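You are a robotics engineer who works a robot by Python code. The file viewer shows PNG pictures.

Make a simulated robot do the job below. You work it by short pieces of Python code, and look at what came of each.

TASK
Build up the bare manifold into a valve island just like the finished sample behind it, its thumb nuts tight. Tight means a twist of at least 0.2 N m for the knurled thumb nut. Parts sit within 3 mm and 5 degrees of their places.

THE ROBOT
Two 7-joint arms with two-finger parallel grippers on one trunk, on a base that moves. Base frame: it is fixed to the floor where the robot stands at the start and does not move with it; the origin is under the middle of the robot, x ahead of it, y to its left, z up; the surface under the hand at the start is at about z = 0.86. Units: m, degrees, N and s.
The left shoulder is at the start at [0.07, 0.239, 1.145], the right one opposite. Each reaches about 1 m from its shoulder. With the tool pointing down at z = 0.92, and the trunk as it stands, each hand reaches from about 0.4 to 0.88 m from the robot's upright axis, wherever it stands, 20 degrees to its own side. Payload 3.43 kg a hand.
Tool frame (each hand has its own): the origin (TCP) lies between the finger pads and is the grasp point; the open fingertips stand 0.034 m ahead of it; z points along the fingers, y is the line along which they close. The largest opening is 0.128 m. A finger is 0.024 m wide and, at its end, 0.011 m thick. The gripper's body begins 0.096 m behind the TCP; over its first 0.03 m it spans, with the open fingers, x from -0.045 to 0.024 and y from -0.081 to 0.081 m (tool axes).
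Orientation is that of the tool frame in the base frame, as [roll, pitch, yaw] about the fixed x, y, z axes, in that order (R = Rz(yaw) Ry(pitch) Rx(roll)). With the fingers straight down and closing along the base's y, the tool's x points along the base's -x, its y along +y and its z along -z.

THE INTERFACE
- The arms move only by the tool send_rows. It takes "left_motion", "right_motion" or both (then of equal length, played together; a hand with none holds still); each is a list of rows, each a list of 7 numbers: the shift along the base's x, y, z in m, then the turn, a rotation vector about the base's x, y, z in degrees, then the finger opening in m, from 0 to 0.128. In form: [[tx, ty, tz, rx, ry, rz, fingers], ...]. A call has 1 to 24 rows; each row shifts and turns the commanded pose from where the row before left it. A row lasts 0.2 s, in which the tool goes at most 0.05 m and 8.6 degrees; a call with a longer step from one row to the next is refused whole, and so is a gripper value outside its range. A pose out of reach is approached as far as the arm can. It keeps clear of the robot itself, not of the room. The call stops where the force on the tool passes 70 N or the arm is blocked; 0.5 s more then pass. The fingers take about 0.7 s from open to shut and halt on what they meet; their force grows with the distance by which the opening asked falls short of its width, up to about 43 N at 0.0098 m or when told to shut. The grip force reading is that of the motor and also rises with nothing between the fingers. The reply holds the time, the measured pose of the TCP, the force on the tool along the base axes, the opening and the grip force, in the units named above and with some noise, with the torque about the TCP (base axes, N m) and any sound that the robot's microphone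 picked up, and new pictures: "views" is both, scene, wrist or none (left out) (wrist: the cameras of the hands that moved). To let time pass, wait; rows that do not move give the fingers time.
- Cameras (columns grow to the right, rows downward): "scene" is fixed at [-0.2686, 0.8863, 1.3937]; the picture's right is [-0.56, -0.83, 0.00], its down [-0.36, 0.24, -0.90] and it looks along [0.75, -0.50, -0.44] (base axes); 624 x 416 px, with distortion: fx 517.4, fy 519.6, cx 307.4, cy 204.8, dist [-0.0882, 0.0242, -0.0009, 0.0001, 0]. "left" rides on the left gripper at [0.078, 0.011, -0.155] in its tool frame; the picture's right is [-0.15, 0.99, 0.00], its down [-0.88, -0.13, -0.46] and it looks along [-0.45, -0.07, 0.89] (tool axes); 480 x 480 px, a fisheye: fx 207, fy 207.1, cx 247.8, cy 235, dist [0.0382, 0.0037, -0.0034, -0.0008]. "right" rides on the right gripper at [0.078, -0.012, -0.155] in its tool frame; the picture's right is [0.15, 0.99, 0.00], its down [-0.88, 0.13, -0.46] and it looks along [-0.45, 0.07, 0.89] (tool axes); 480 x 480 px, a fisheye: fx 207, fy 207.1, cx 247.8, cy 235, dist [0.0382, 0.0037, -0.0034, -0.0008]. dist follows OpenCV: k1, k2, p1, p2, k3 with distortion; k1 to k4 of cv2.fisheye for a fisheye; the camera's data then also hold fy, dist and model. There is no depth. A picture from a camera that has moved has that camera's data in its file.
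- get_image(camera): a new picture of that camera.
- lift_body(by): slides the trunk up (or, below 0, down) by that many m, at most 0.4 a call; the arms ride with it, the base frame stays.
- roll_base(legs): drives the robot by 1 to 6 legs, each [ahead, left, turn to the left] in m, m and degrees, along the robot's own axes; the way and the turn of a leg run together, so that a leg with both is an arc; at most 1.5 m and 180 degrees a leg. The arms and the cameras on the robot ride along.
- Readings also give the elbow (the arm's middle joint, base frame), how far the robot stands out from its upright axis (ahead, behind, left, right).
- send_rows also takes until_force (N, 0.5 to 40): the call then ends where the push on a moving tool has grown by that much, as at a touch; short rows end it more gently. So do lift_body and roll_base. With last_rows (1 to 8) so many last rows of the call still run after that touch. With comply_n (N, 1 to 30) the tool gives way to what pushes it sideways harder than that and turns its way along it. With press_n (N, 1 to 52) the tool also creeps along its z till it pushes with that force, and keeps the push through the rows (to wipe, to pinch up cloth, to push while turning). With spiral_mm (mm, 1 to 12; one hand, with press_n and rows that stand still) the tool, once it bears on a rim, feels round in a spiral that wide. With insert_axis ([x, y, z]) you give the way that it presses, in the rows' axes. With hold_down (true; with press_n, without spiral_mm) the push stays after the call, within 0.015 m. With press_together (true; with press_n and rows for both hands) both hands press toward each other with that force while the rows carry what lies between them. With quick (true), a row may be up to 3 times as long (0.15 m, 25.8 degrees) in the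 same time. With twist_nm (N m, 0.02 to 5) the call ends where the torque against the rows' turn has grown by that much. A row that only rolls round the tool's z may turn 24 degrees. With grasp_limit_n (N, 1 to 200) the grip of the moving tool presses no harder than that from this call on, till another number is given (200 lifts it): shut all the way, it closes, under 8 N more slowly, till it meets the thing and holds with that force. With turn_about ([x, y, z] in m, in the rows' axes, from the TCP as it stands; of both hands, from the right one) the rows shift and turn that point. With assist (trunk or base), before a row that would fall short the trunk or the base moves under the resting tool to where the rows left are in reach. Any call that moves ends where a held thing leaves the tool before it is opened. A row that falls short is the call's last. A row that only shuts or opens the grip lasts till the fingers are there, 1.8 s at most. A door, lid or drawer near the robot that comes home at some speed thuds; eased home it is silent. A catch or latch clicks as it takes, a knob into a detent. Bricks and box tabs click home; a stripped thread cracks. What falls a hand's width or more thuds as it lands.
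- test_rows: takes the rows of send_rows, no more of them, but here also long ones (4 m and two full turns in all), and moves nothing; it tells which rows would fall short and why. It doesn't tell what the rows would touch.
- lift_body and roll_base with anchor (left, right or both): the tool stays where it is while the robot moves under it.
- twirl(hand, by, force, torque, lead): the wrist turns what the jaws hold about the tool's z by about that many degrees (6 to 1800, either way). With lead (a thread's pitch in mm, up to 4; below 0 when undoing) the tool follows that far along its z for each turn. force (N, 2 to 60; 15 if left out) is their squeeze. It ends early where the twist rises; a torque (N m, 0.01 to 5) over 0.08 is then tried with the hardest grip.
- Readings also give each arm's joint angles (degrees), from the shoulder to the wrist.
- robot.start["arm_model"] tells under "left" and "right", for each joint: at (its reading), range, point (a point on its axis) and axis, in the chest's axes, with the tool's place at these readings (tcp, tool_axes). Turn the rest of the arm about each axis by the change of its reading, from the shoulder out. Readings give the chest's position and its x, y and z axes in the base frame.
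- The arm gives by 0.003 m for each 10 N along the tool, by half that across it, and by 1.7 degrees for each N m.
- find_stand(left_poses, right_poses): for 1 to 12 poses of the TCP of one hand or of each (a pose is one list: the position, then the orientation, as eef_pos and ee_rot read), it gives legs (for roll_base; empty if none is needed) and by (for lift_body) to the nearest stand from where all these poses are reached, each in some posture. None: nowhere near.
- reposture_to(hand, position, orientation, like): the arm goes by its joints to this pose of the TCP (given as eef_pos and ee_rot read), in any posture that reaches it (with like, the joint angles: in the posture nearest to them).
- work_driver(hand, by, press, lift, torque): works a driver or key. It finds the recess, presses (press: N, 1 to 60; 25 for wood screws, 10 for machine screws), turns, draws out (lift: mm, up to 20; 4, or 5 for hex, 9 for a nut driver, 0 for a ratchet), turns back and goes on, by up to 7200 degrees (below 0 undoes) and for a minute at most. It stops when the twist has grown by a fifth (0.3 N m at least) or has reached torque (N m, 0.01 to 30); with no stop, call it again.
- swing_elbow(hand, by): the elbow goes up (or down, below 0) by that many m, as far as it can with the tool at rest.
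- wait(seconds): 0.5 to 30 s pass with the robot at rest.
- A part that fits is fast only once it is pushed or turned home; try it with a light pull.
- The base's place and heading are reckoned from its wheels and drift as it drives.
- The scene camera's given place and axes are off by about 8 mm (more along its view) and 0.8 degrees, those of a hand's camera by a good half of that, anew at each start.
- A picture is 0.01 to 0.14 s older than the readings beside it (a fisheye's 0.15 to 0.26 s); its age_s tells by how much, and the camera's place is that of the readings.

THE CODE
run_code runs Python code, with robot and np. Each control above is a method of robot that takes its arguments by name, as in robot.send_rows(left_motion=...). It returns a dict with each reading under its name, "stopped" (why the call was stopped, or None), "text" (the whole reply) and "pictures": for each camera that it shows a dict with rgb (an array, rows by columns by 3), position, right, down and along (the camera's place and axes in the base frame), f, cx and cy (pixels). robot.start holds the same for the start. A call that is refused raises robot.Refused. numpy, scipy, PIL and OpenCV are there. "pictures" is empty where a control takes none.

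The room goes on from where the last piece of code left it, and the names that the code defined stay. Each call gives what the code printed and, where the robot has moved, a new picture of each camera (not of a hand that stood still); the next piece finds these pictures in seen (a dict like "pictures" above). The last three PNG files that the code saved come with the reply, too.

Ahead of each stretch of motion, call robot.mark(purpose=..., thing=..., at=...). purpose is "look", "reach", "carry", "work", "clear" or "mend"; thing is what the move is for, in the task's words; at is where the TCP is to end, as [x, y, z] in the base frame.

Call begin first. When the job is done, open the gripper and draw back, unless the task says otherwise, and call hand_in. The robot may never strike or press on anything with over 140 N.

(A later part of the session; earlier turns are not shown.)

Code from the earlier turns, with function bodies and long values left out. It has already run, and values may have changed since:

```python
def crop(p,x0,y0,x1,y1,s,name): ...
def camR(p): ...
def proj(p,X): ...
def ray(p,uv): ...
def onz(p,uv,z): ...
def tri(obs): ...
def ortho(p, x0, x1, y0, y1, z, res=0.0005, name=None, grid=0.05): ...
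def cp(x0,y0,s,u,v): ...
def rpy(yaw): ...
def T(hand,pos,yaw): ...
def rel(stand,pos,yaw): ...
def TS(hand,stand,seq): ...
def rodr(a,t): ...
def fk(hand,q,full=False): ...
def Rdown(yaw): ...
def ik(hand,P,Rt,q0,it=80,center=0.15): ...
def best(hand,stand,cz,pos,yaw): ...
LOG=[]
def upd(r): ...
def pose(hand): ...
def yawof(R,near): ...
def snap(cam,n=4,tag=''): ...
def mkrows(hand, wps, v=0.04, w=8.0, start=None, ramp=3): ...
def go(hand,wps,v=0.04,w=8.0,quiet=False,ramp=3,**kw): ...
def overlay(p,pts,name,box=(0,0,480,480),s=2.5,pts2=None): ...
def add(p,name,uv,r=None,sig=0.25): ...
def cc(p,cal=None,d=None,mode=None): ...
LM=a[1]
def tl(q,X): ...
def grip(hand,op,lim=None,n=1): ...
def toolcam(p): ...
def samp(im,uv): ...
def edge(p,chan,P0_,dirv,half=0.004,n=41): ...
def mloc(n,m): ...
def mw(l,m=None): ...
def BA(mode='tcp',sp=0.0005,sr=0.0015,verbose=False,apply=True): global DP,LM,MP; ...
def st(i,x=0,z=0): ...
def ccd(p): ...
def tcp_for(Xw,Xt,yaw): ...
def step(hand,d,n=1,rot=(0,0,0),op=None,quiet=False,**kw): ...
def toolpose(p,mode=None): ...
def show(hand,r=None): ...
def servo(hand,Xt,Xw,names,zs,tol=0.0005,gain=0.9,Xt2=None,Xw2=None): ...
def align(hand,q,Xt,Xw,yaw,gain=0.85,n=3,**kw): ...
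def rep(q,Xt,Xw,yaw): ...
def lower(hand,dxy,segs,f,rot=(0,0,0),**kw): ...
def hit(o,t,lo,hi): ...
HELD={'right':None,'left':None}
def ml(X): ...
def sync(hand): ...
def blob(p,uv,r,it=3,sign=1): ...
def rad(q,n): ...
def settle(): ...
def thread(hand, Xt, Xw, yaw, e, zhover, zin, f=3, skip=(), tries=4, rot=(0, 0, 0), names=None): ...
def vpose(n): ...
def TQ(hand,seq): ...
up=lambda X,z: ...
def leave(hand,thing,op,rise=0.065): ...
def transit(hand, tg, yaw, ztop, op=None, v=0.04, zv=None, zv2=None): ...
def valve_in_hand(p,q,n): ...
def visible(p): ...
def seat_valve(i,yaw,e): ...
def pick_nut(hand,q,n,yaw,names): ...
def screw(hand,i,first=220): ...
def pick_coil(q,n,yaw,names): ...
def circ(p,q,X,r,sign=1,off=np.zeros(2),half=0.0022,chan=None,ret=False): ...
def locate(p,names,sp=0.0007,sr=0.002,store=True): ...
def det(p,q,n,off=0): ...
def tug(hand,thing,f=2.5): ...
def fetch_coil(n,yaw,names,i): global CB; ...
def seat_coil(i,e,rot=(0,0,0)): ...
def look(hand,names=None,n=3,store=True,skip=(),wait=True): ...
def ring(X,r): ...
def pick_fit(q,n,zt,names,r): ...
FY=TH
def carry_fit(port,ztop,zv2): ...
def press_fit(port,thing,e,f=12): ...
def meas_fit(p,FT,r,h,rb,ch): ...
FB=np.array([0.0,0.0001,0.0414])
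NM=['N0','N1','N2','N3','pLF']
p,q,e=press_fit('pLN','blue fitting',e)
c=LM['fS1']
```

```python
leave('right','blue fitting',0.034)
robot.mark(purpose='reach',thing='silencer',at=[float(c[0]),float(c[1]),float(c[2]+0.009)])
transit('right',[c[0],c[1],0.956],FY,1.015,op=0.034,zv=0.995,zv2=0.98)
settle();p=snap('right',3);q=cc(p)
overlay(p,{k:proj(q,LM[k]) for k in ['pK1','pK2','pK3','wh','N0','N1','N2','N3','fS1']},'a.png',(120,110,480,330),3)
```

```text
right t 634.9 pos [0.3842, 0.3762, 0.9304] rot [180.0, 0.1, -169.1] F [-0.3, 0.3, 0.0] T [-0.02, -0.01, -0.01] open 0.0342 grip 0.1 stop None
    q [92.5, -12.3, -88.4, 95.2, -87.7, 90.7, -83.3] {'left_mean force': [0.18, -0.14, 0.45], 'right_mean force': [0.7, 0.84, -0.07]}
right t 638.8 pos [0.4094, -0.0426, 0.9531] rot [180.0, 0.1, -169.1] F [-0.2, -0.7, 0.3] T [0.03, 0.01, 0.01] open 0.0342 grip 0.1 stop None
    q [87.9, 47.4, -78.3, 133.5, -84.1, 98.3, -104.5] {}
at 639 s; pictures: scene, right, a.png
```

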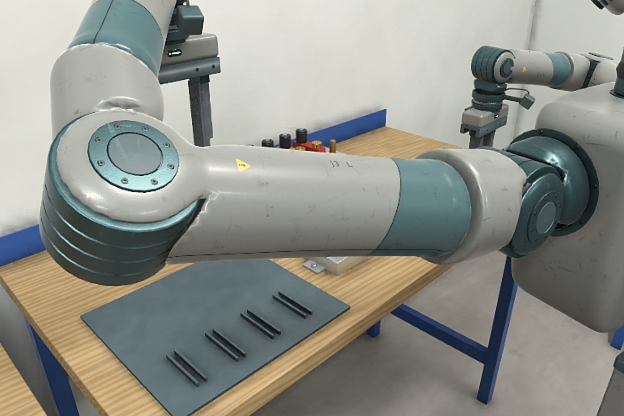

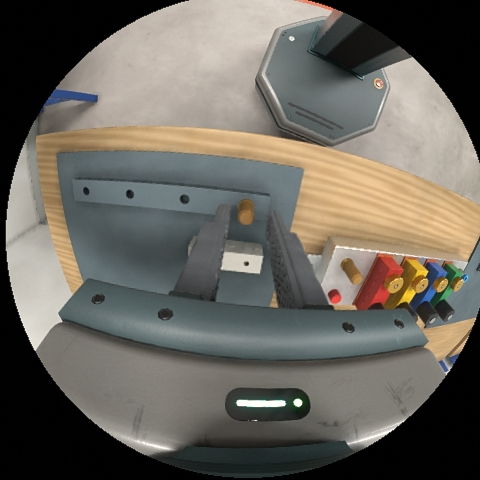

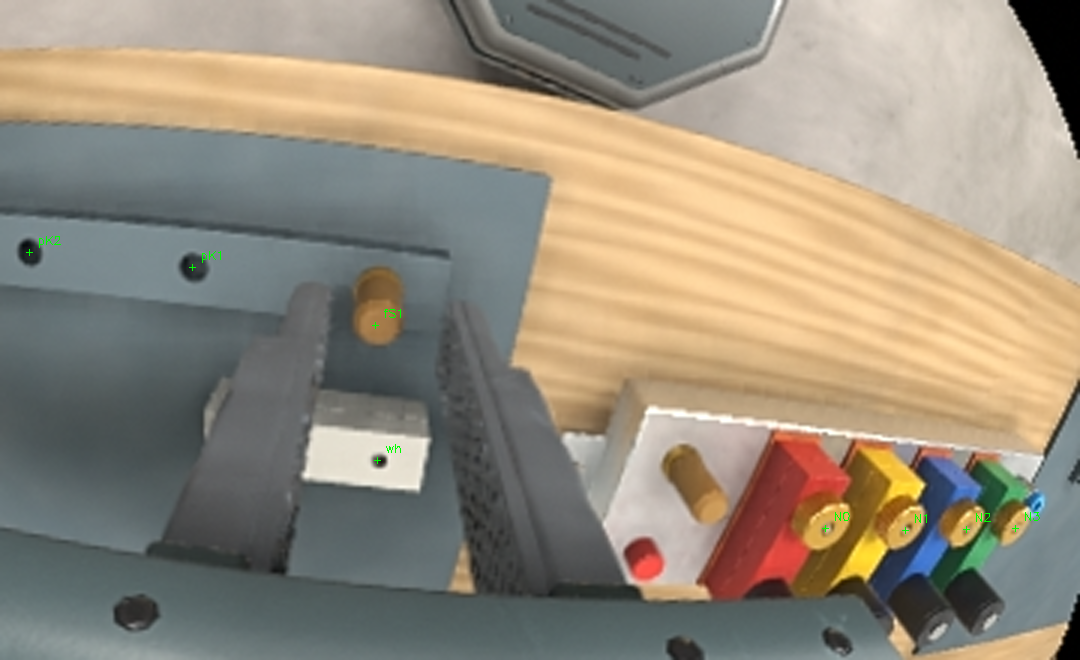

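```python
names=['pK1','pK2','pK3','wh','N0','N1']
p,q=look('right',names,store=False,wait=False)
print('silencer top in tool',(LM['fS1']-q['T'])@q['RT'])
tc=toolcam(p)
X=(LM['fS1']-q['T'])@q['RT']
overlay(p,{'':proj(tc,X)},'b.png',(220,190,280,250),14,dict(enumerate(proj(tc,ring(X,0.0078)))))
```

```text
locate d [ 0.33 -0.98 -0.67  1.27 -0.44  0.88] res pK1:0.1 pK2:0.1 pK3:0.1 wh:0.1 N0:0.2 N1:0.2
silencer top in tool [-0.0011 -0.0018  0.0392]
at 639 s; pictures: b.png
```

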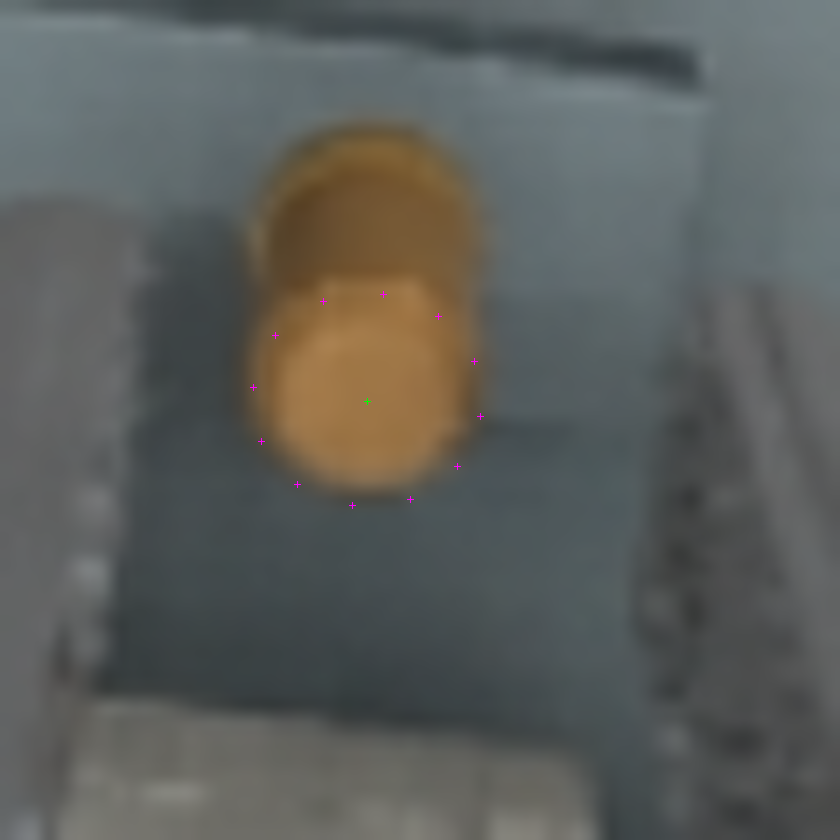

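```python
rh,FT=pick_fit(q,'fS1',0.009,['pK1','pK2','pK3','N0','N1'],0.0078)
```

```text
right t 641.2 pos [0.4125, -0.0451, 0.9255] rot [-180.0, -0.1, -168.6] F [0.8, -0.1, 0.3] T [0.0, -0.01, 0.02] open 0.0342 grip 0.1 stop None
    q [84.7, 47.6, -79.8, 133.5, -88.3, 97.0, -105.8] {}
right t 641.8 pos [0.4123, -0.0446, 0.9258] rot [-179.9, -0.1, -168.6] F [0.0, -0.7, -0.1] T [-0.01, 0.0, 0.01] open 0.0145 grip 42.9 stop None
    q [84.8, 47.5, -79.8, 133.5, -88.3, 97.1, -105.7] {'left_mean force': [-0.08, 0.17, 0.01], 'right_mean force': [-0.17, -0.25, 0.37]}
locate d [-0.44  0.16 -0.58  2.11  0.5   1.18] res pK1:0.0 pK2:0.1 pK3:0.1 N0:0.3 N1:0.3
pred in hand [ 0.0011 -0.0007  0.0112]
at 642 s; pictures: scene, right, a.png
```

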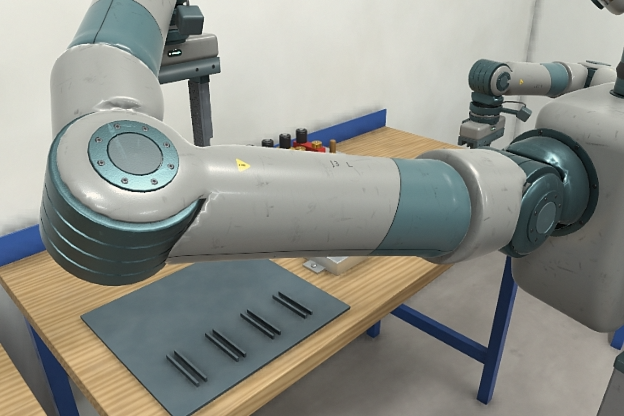

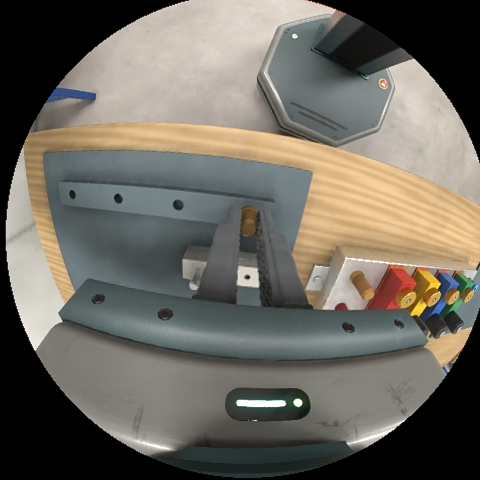

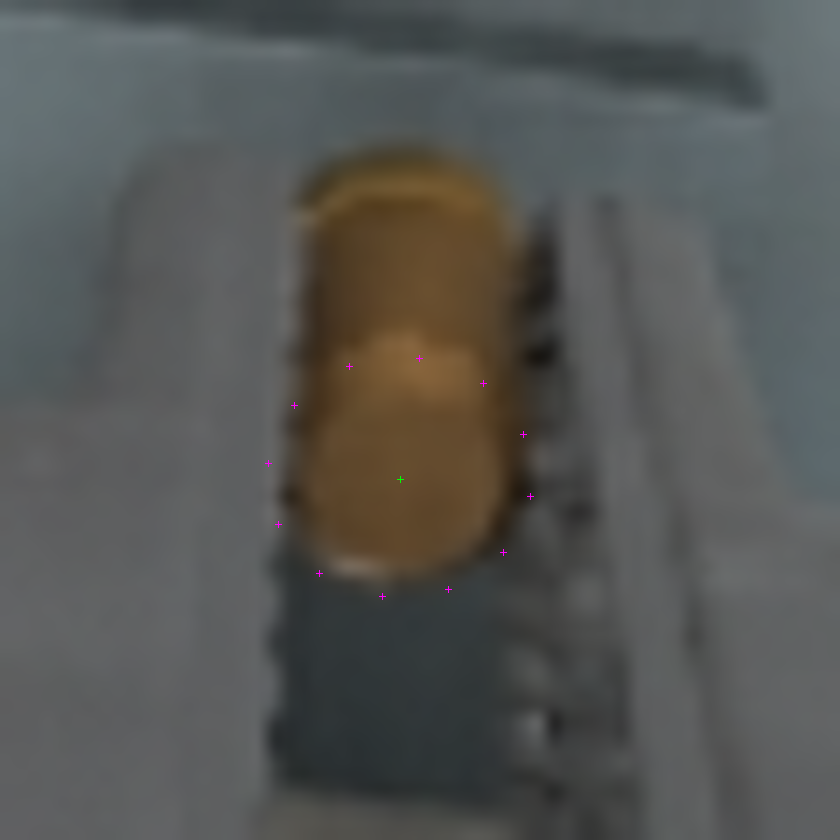

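```python
FB=np.array([0.0007,0.0002,FT[2]+0.0355])
tg=tcp_for(LM['pLF'],FB,FY);print(tg)
print(TQ('right',[([0.4123,-0.0446,1.035],FY),([tg[0],tg[1],1.035],FY),(tg,FY)]))
robot.mark(purpose='carry',thing='silencer',at=[float(v) for v in tg])
step('right',[0,0,0.02],4,until_force=10)
p=snap('right',3)
rgb=p['rgb'].astype(float)
meas_fit(p,FT,0.0075,0.0355,0.009,rgb[...,0]-rgb[...,2])
```

```text
[0.4361 0.388  0.9345]
every row is in reach
right t 643.1 pos [0.4109, -0.044, 0.9463] rot [-179.9, -0.1, -168.6] F [0.2, -0.7, -0.8] T [0.02, 0.0, 0.01] open 0.0145 grip 43.1 stop None
    q [86.8, 47.4, -78.2, 133.3, -85.2, 98.3, -105.5] {}
far [-0.0061  0.      0.0122] near [0.0096 0.     0.0467] sides [0.0011 0.0066 0.0112] [ 0.0011 -0.006   0.0112]
at 643 s; pictures: scene, right, b.png
```

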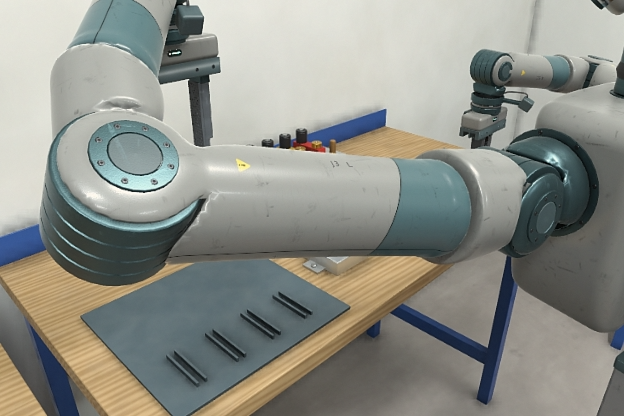

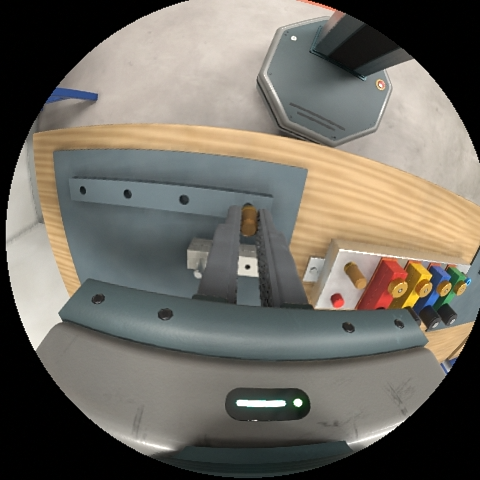

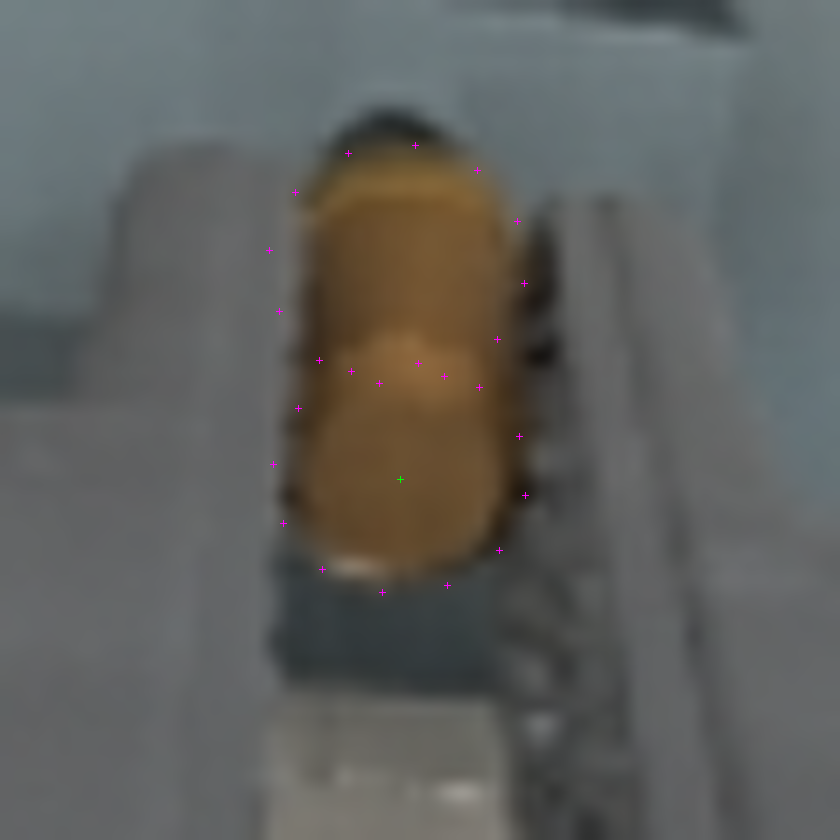

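```python
NM=['N0','N1','N2','N3']
p,q,e=carry_fit('pLF',1.035,1.02)
print(ml(LM['pLF']),ml(LM['pRF']),ml(LM['N3']),ml(LM['N0']))
```

```text
right t 647.1 pos [0.437, 0.3887, 0.9541] rot [-179.9, 0.0, -169.1] F [0.3, -0.5, -1.2] T [-0.05, -0.01, 0.01] open 0.0145 grip 43.2 stop None
    q [96.1, -12.9, -88.8, 85.0, -84.2, 90.3, -92.9] {}
locate d [-0.53 -0.33  0.41 -0.08  0.29  0.2 ] res N0:0.1 N1:0.2 N2:0.0 N3:0.0
ERR mm [ 0.52  0.32 19.61] rot deg [-0.1   0.15 -0.2 ]
[0.026  0.1401 0.    ] [ 0.026  -0.1401  0.    ] [-0.0259  0.0828  0.0452] [-0.0258 -0.0825  0.0446]
at 648 s; pictures: scene, right, b.png
```

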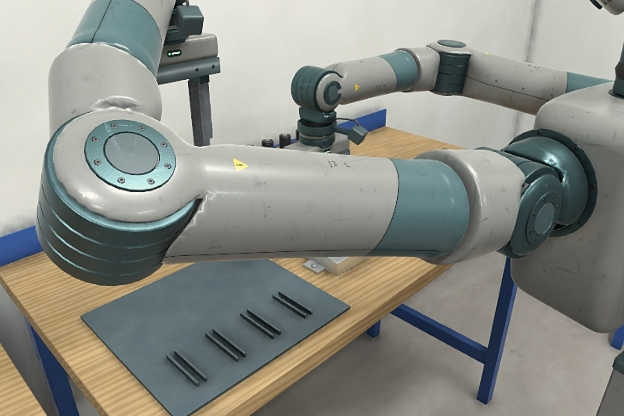

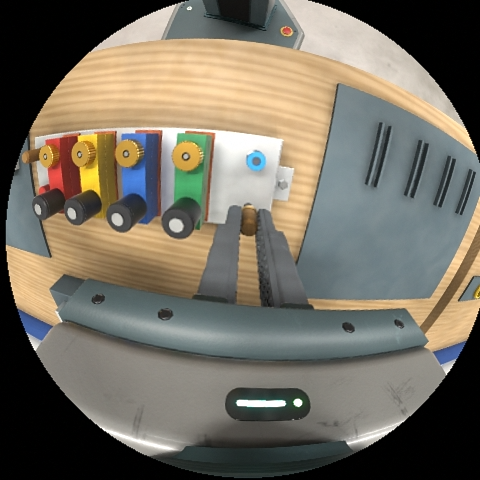

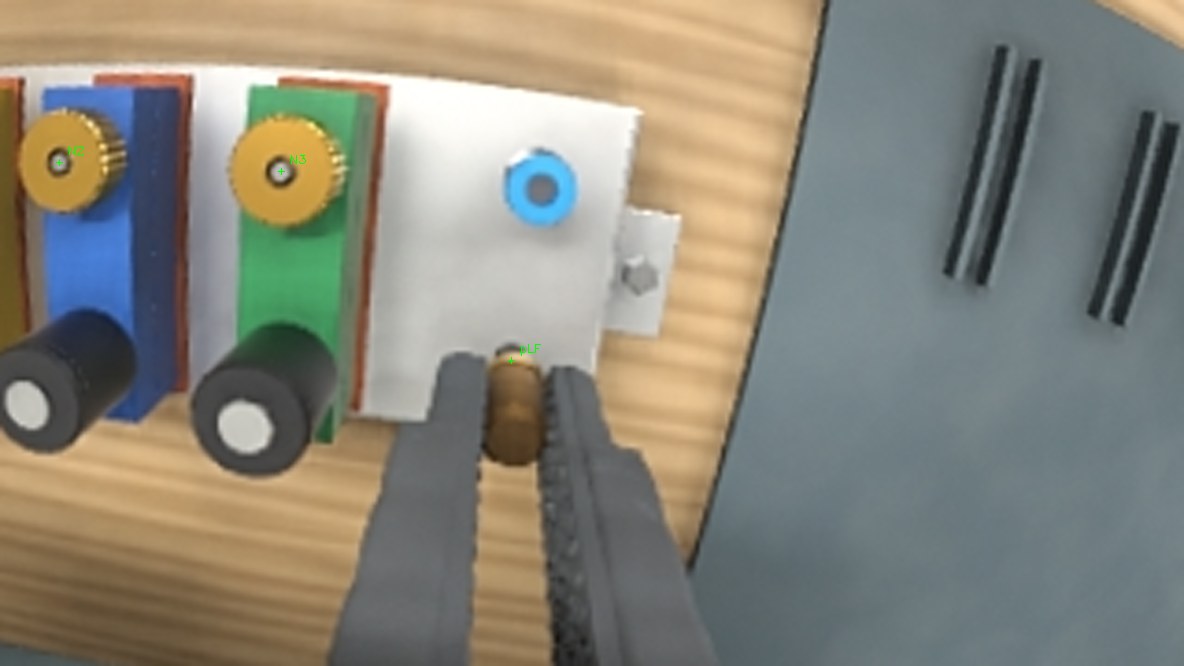

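```python
p,q,e=thread('right',FB,LM['pLF'],FY,e,0.0155,0.006,f=4,names=NM,tries=2)
```

```text
right t 648.4 pos [0.4363, 0.3889, 0.9501] rot [-179.9, 0.0, -169.1] F [0.3, -0.5, -0.1] T [-0.02, 0.05, -0.06] open 0.0145 grip 42.5 stop None
    q [95.7, -13.0, -89.1, 85.1, -84.5, 90.0, -92.8] {}
locate d [-0.25 -0.17 -0.1   1.16  0.23  0.49] res N0:0.2 N1:0.2 N2:0.1 N3:0.0
ERR mm [ 0.04  0.15 16.  ] rot deg [-0.02  0.11 -0.17]
right t 650.5 pos [0.4372, 0.3899, 0.9366] rot [-179.9, -0.1, -169.1] F [0.7, -1.0, 1.3] T [-0.05, -0.03, 0.0] open 0.0145 grip 42.5 stop None
    q [94.6, -13.0, -90.1, 85.1, -85.4, 89.2, -92.9] {}
locate d [-0.68 -0.73 -0.15  1.6   0.25 -0.08] res N0:0.2 N1:0.2 N2:0.0 N3:0.0
ERR mm [0.56 0.79 1.91] rot deg [-0.1   0.07 -0.19]
meanF [0.2, -1.56, 1.8]
at 651 s; pictures: scene, right
```

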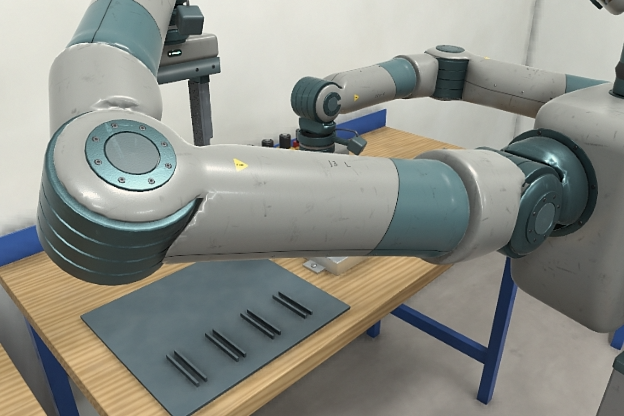

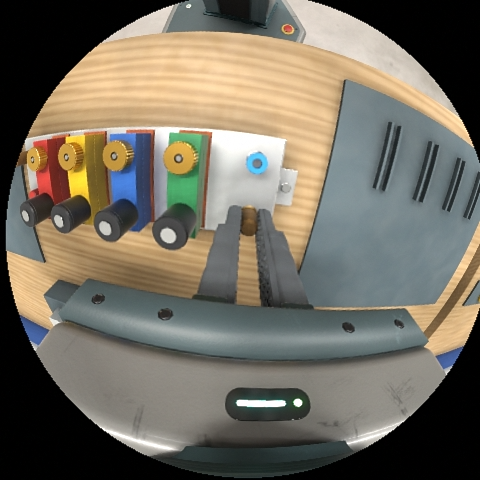

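```python
print([r.get('heard') for r in LOG[-4:]])
p,q,e=press_fit('pLF','silencer',e)
for r in LOG[-3:]: print(r.get('heard'),r.get('stopped'))
```

```text
[None, None, None, None]
right t 652.9 pos [0.4362, 0.3891, 0.9349] rot [180.0, 0.0, -169.1] F [0.9, 2.1, -0.5] T [0.03, -0.01, -0.02] open 0.0145 grip 43.3 stop stopped in row 7 (right hand): the force on the tool changed by as much as was asked; the commanded pose now lies on the row's line, as far along as the tool got
    q [94.6, -12.8, -90.1, 85.5, -85.6, 89.0, -92.6] {'heard': 'snap'}
locate d [-0.07 -0.4   0.34  0.41  0.24  0.8 ] res N0:0.2 N1:0.2 N2:0.1 N3:0.0
ERR mm [0.43 0.21 0.53] rot deg [ 0.02  0.1  -0.16]
right t 654.2 pos [0.4362, 0.3891, 0.9349] rot [180.0, 0.0, -169.1] F [1.0, 2.2, 1.5] T [0.02, -0.05, -0.02] open 0.0145 grip 43.1 stop stopped in row 4 (right hand): the force on the tool changed by as much as was asked; the commanded pose now lies on the row's line, as far along as the tool got
    q [94.6, -12.8, -90.2, 85.5, -85.6, 89.0, -92.7] {}
locate d [-0.16 -0.43  0.21  0.75  0.25  0.73] res N0:0.2 N1:0.3 N2:0.1 N3:0.0
ERR mm [0.37 0.15 0.4 ] rot deg [ 0.04  0.1  -0.16]
None None
snap stopped in row 7 (right hand): the force on the tool changed by as much as was asked; the commanded pose now lies on the row's line, as far along as the tool got
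None stopped in row 4 (right hand): the force on the tool changed by as much as was asked; the commanded pose now lies on the row's line, as far along as the tool got
at 654 s; pictures: scene, a.png
```

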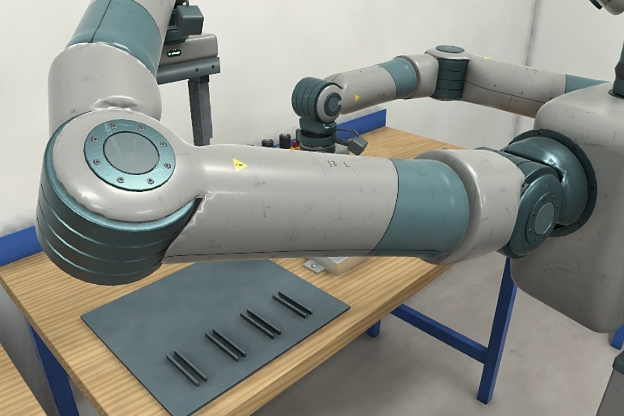

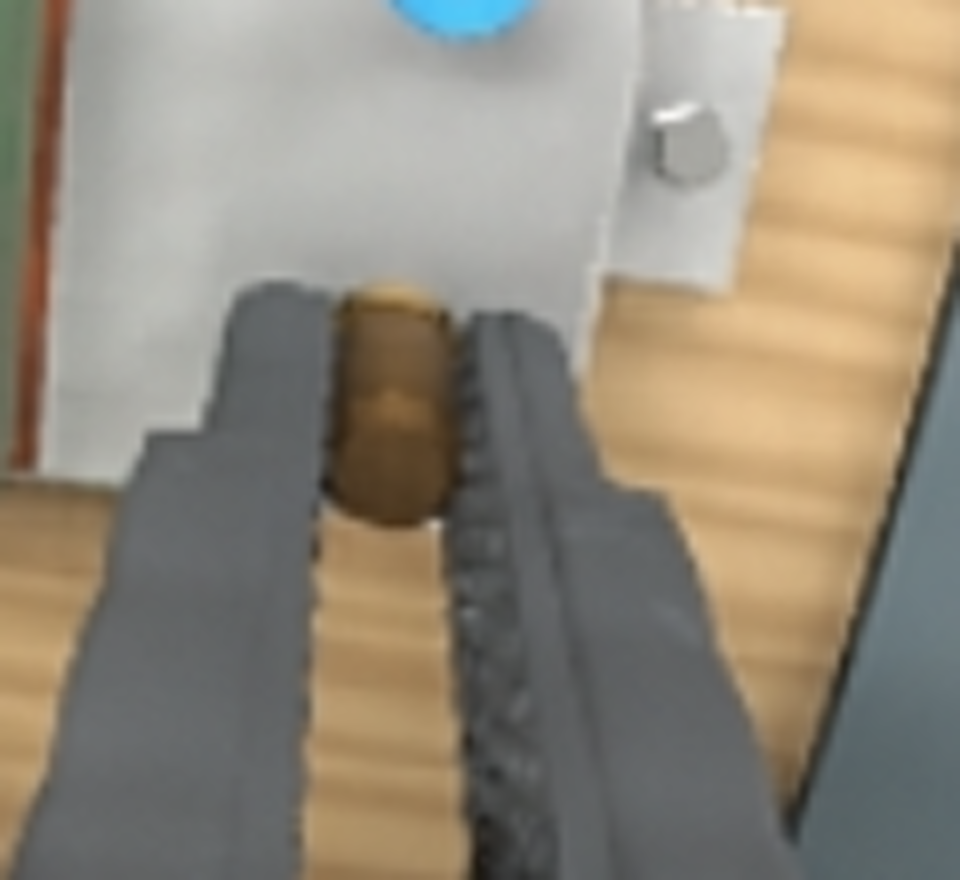

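```python
P_,_=pose('right')
end=[0.45,0.20,1.12]
print(TQ('right',[([P_[0],P_[1],1.0],FY),(end,FY)]))
HELD['right']=None
robot.mark(purpose='clear',thing='silencer',at=end)
grip('right',0.032)
go('right',[([P_[0],P_[1],1.005],None,None),([P_[0]+0.002,P_[1]-0.03,1.045],None,0.05),(end,None,0.09)],v=0.04,ramp=4)
settle()
pr=snap('right',3);pl=snap('left',3)
crop(pr,150,110,400,260,4.5,'a.png')
crop(pl,0,100,260,400,3.5,'b.png')
```

```text
every row is in reach
right t 654.9 pos [0.4374, 0.387, 0.9351] rot [-179.9, -0.1, -169.1] F [-0.1, 0.8, -0.3] T [0.04, -0.03, 0.02] open 0.0324 grip 0.1 stop None
    q [94.5, -12.7, -90.2, 85.5, -85.5, 89.0, -92.8] {'left_mean force': [0.28, -0.36, -0.05], 'right_mean force': [0.26, 0.76, -0.21]}
right t 657.7 pos [0.4509, 0.2005, 1.1194] rot [179.6, 0.1, -169.1] F [0.7, -0.1, -0.2] T [0.03, 0.01, 0.02] open 0.0912 grip 0.0 stop None
    q [109.4, 11.7, -79.5, 102.4, -68.4, 98.9, -96.7] {}
at 658 s; pictures: scene, right, a.png, b.png
```

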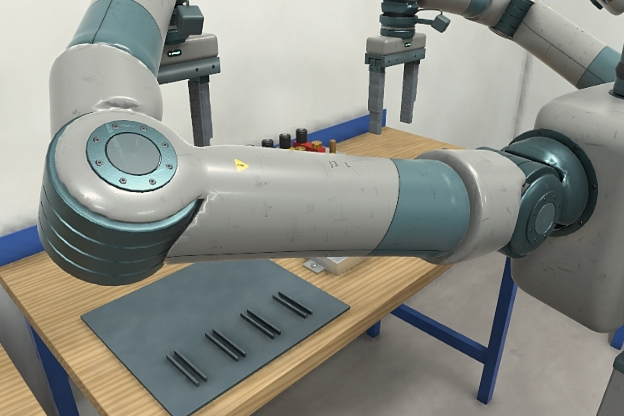

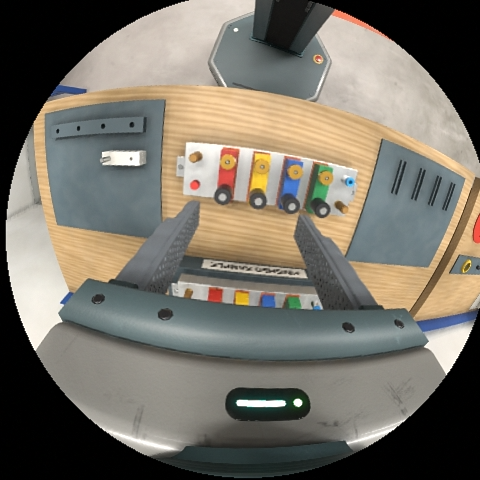

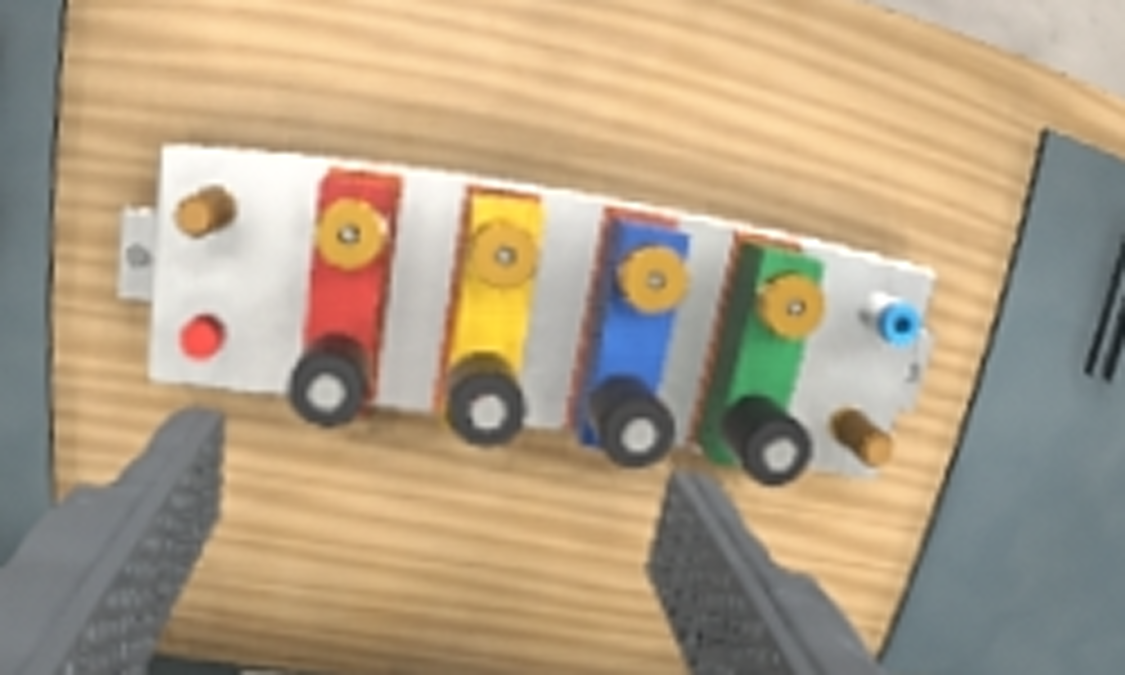

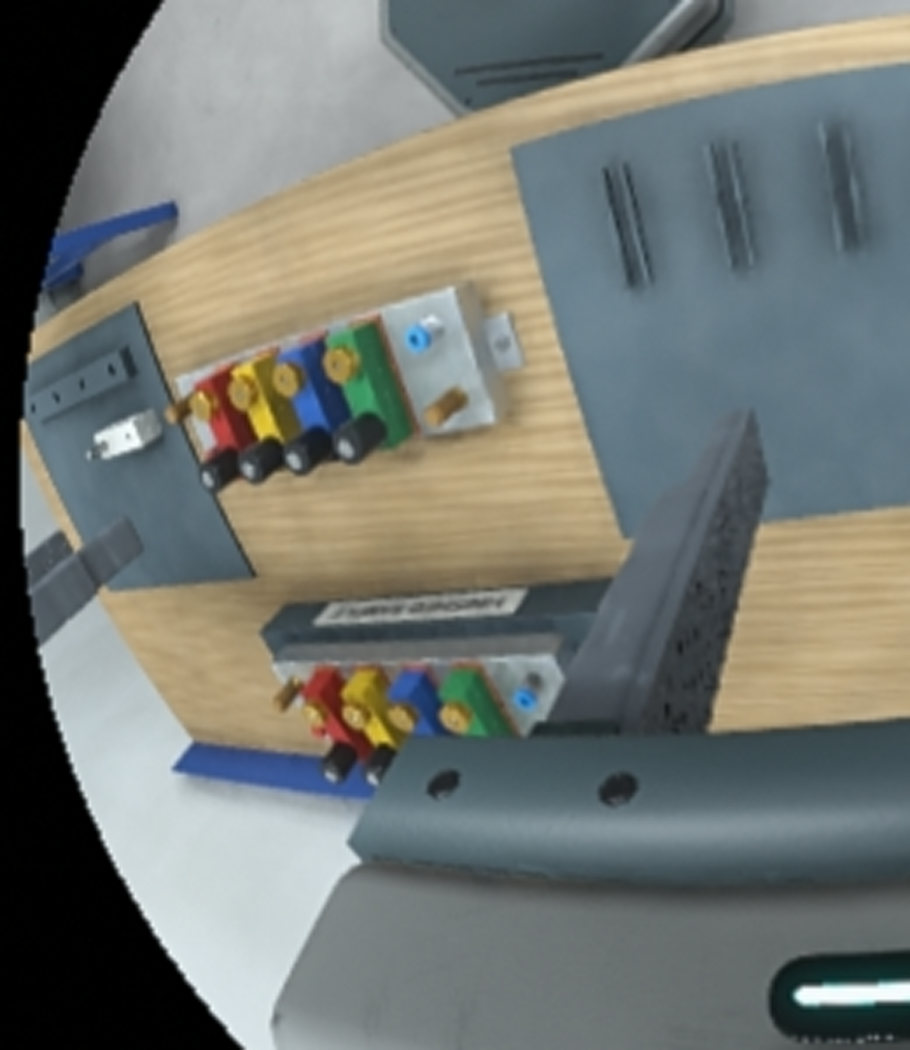

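```python
for r in LOG:
    t=r.get('text','')
    if 'twist' in t or 'rolled' in t:
        print({k:v for k,v in r.items() if k in ('stopped','heard') or 'roll' in k or 'twirl' in k or 'turn' in k})
        print('  ',[l[:260] for l in t.splitlines() if 'twist' in l or 'rolled' in l])
print([(r.get('time'),r.get('heard')) for r in LOG if r.get('heard')])
pts={}
for i,y in enumerate([-0.0825,-0.0275,0.0275,0.0825]):
    pts['N%d'%i]=LM['N%d'%i]
pts['s']=LM['pRN']+[0,0,0.0355];pts['s2']=LM['pLF']+[0,0,0.0355]
q=locate(pr,['N0','N1','N2','N3','pK1','pK2','wh'],0.001,0.003,False)
overlay(pr,{k:proj(q,v) for k,v in pts.items()},'a.png',(170,130,370,230),5.6)
ql=cc(pl)
overlay(pl,{k:proj(ql,v) for k,v in pts.items()},'b.png',(35,170,165,250),8.5)
for k in ['N0','N1','N2','N3']: print(k,ml(LM[k]))
```

```text
{'stopped': None, 'fingers rolled': 720.0}
   ['fingers rolled: 720.0']
{'stopped': 'the twist at the wrist rose to the torque asked for', 'fingers rolled': 511.0}
   ['fingers rolled: 511.0', 'stopped: the twist at the wrist rose to the torque asked for']
{'stopped': 'the twist at the wrist rose to the torque asked for', 'fingers rolled': 1243.0}
   ['fingers rolled: 1243.0', 'stopped: the twist at the wrist rose to the torque asked for']
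{'stopped': 'the twist at the wrist rose to the torque asked for', 'fingers rolled': 1247.0}
   ['fingers rolled: 1247.0', 'stopped: the twist at the wrist rose to the torque asked for']
{'stopped': 'the twist at the wrist rose to the torque asked for', 'fingers rolled': 1291.0}
   ['fingers rolled: 1291.0', 'stopped: the twist at the wrist rose to the torque asked for']
[(None, 'snap'), (None, 'snap'), (None, 'snap'), (None, 'snap'), (None, 'snap'), (None, 'snap'), (None, 'snap'), (None, 'snap')]
locate d [-0.3  -0.2  -0.32  1.42  0.49  0.07] res N0:0.2 N1:0.2 N2:0.1 N3:0.1 pK1:0.1 pK2:0.1 wh:0.1
N0 [-0.0258 -0.0825  0.0446]
N1 [-0.0259 -0.0273  0.0453]
N2 [-0.0259  0.0278  0.0451]
N3 [-0.0259  0.0828  0.0452]
at 658 s; pictures: a.png, b.png
```

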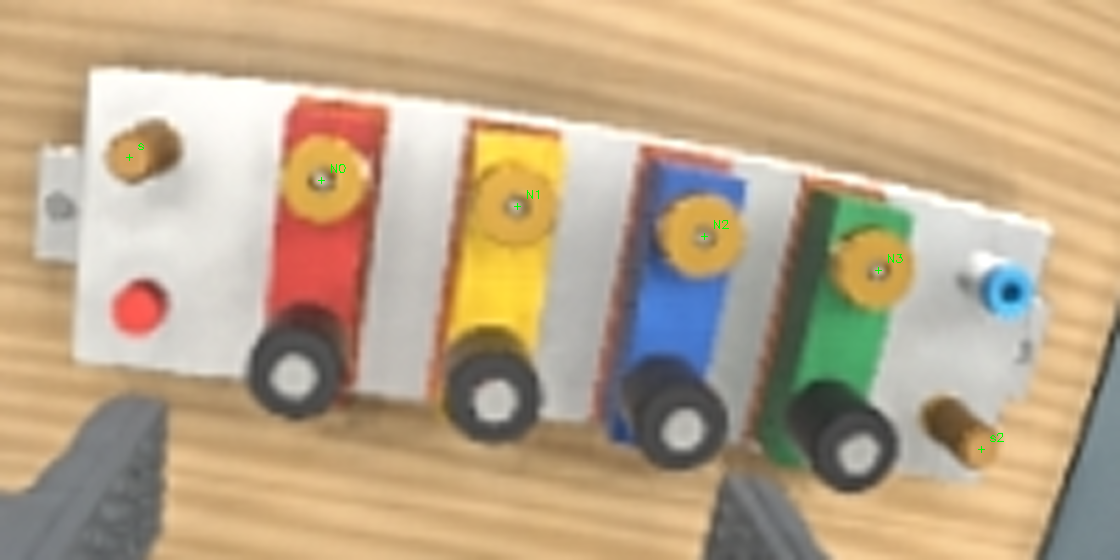

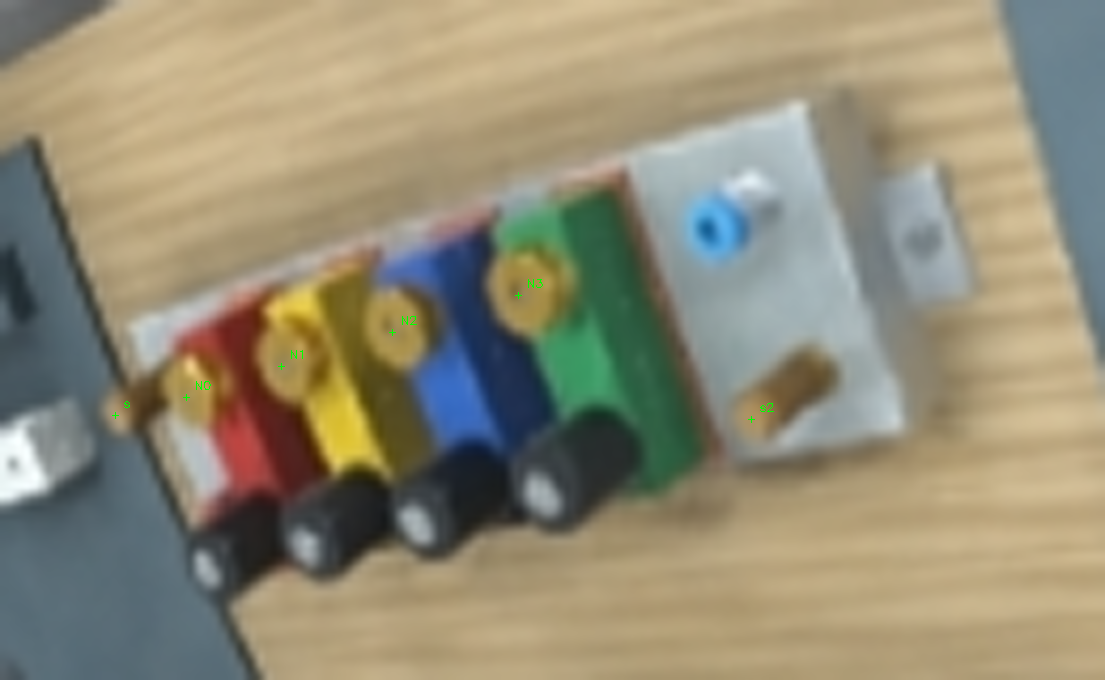

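Request:
hand_in()

```text
Handed in.
```

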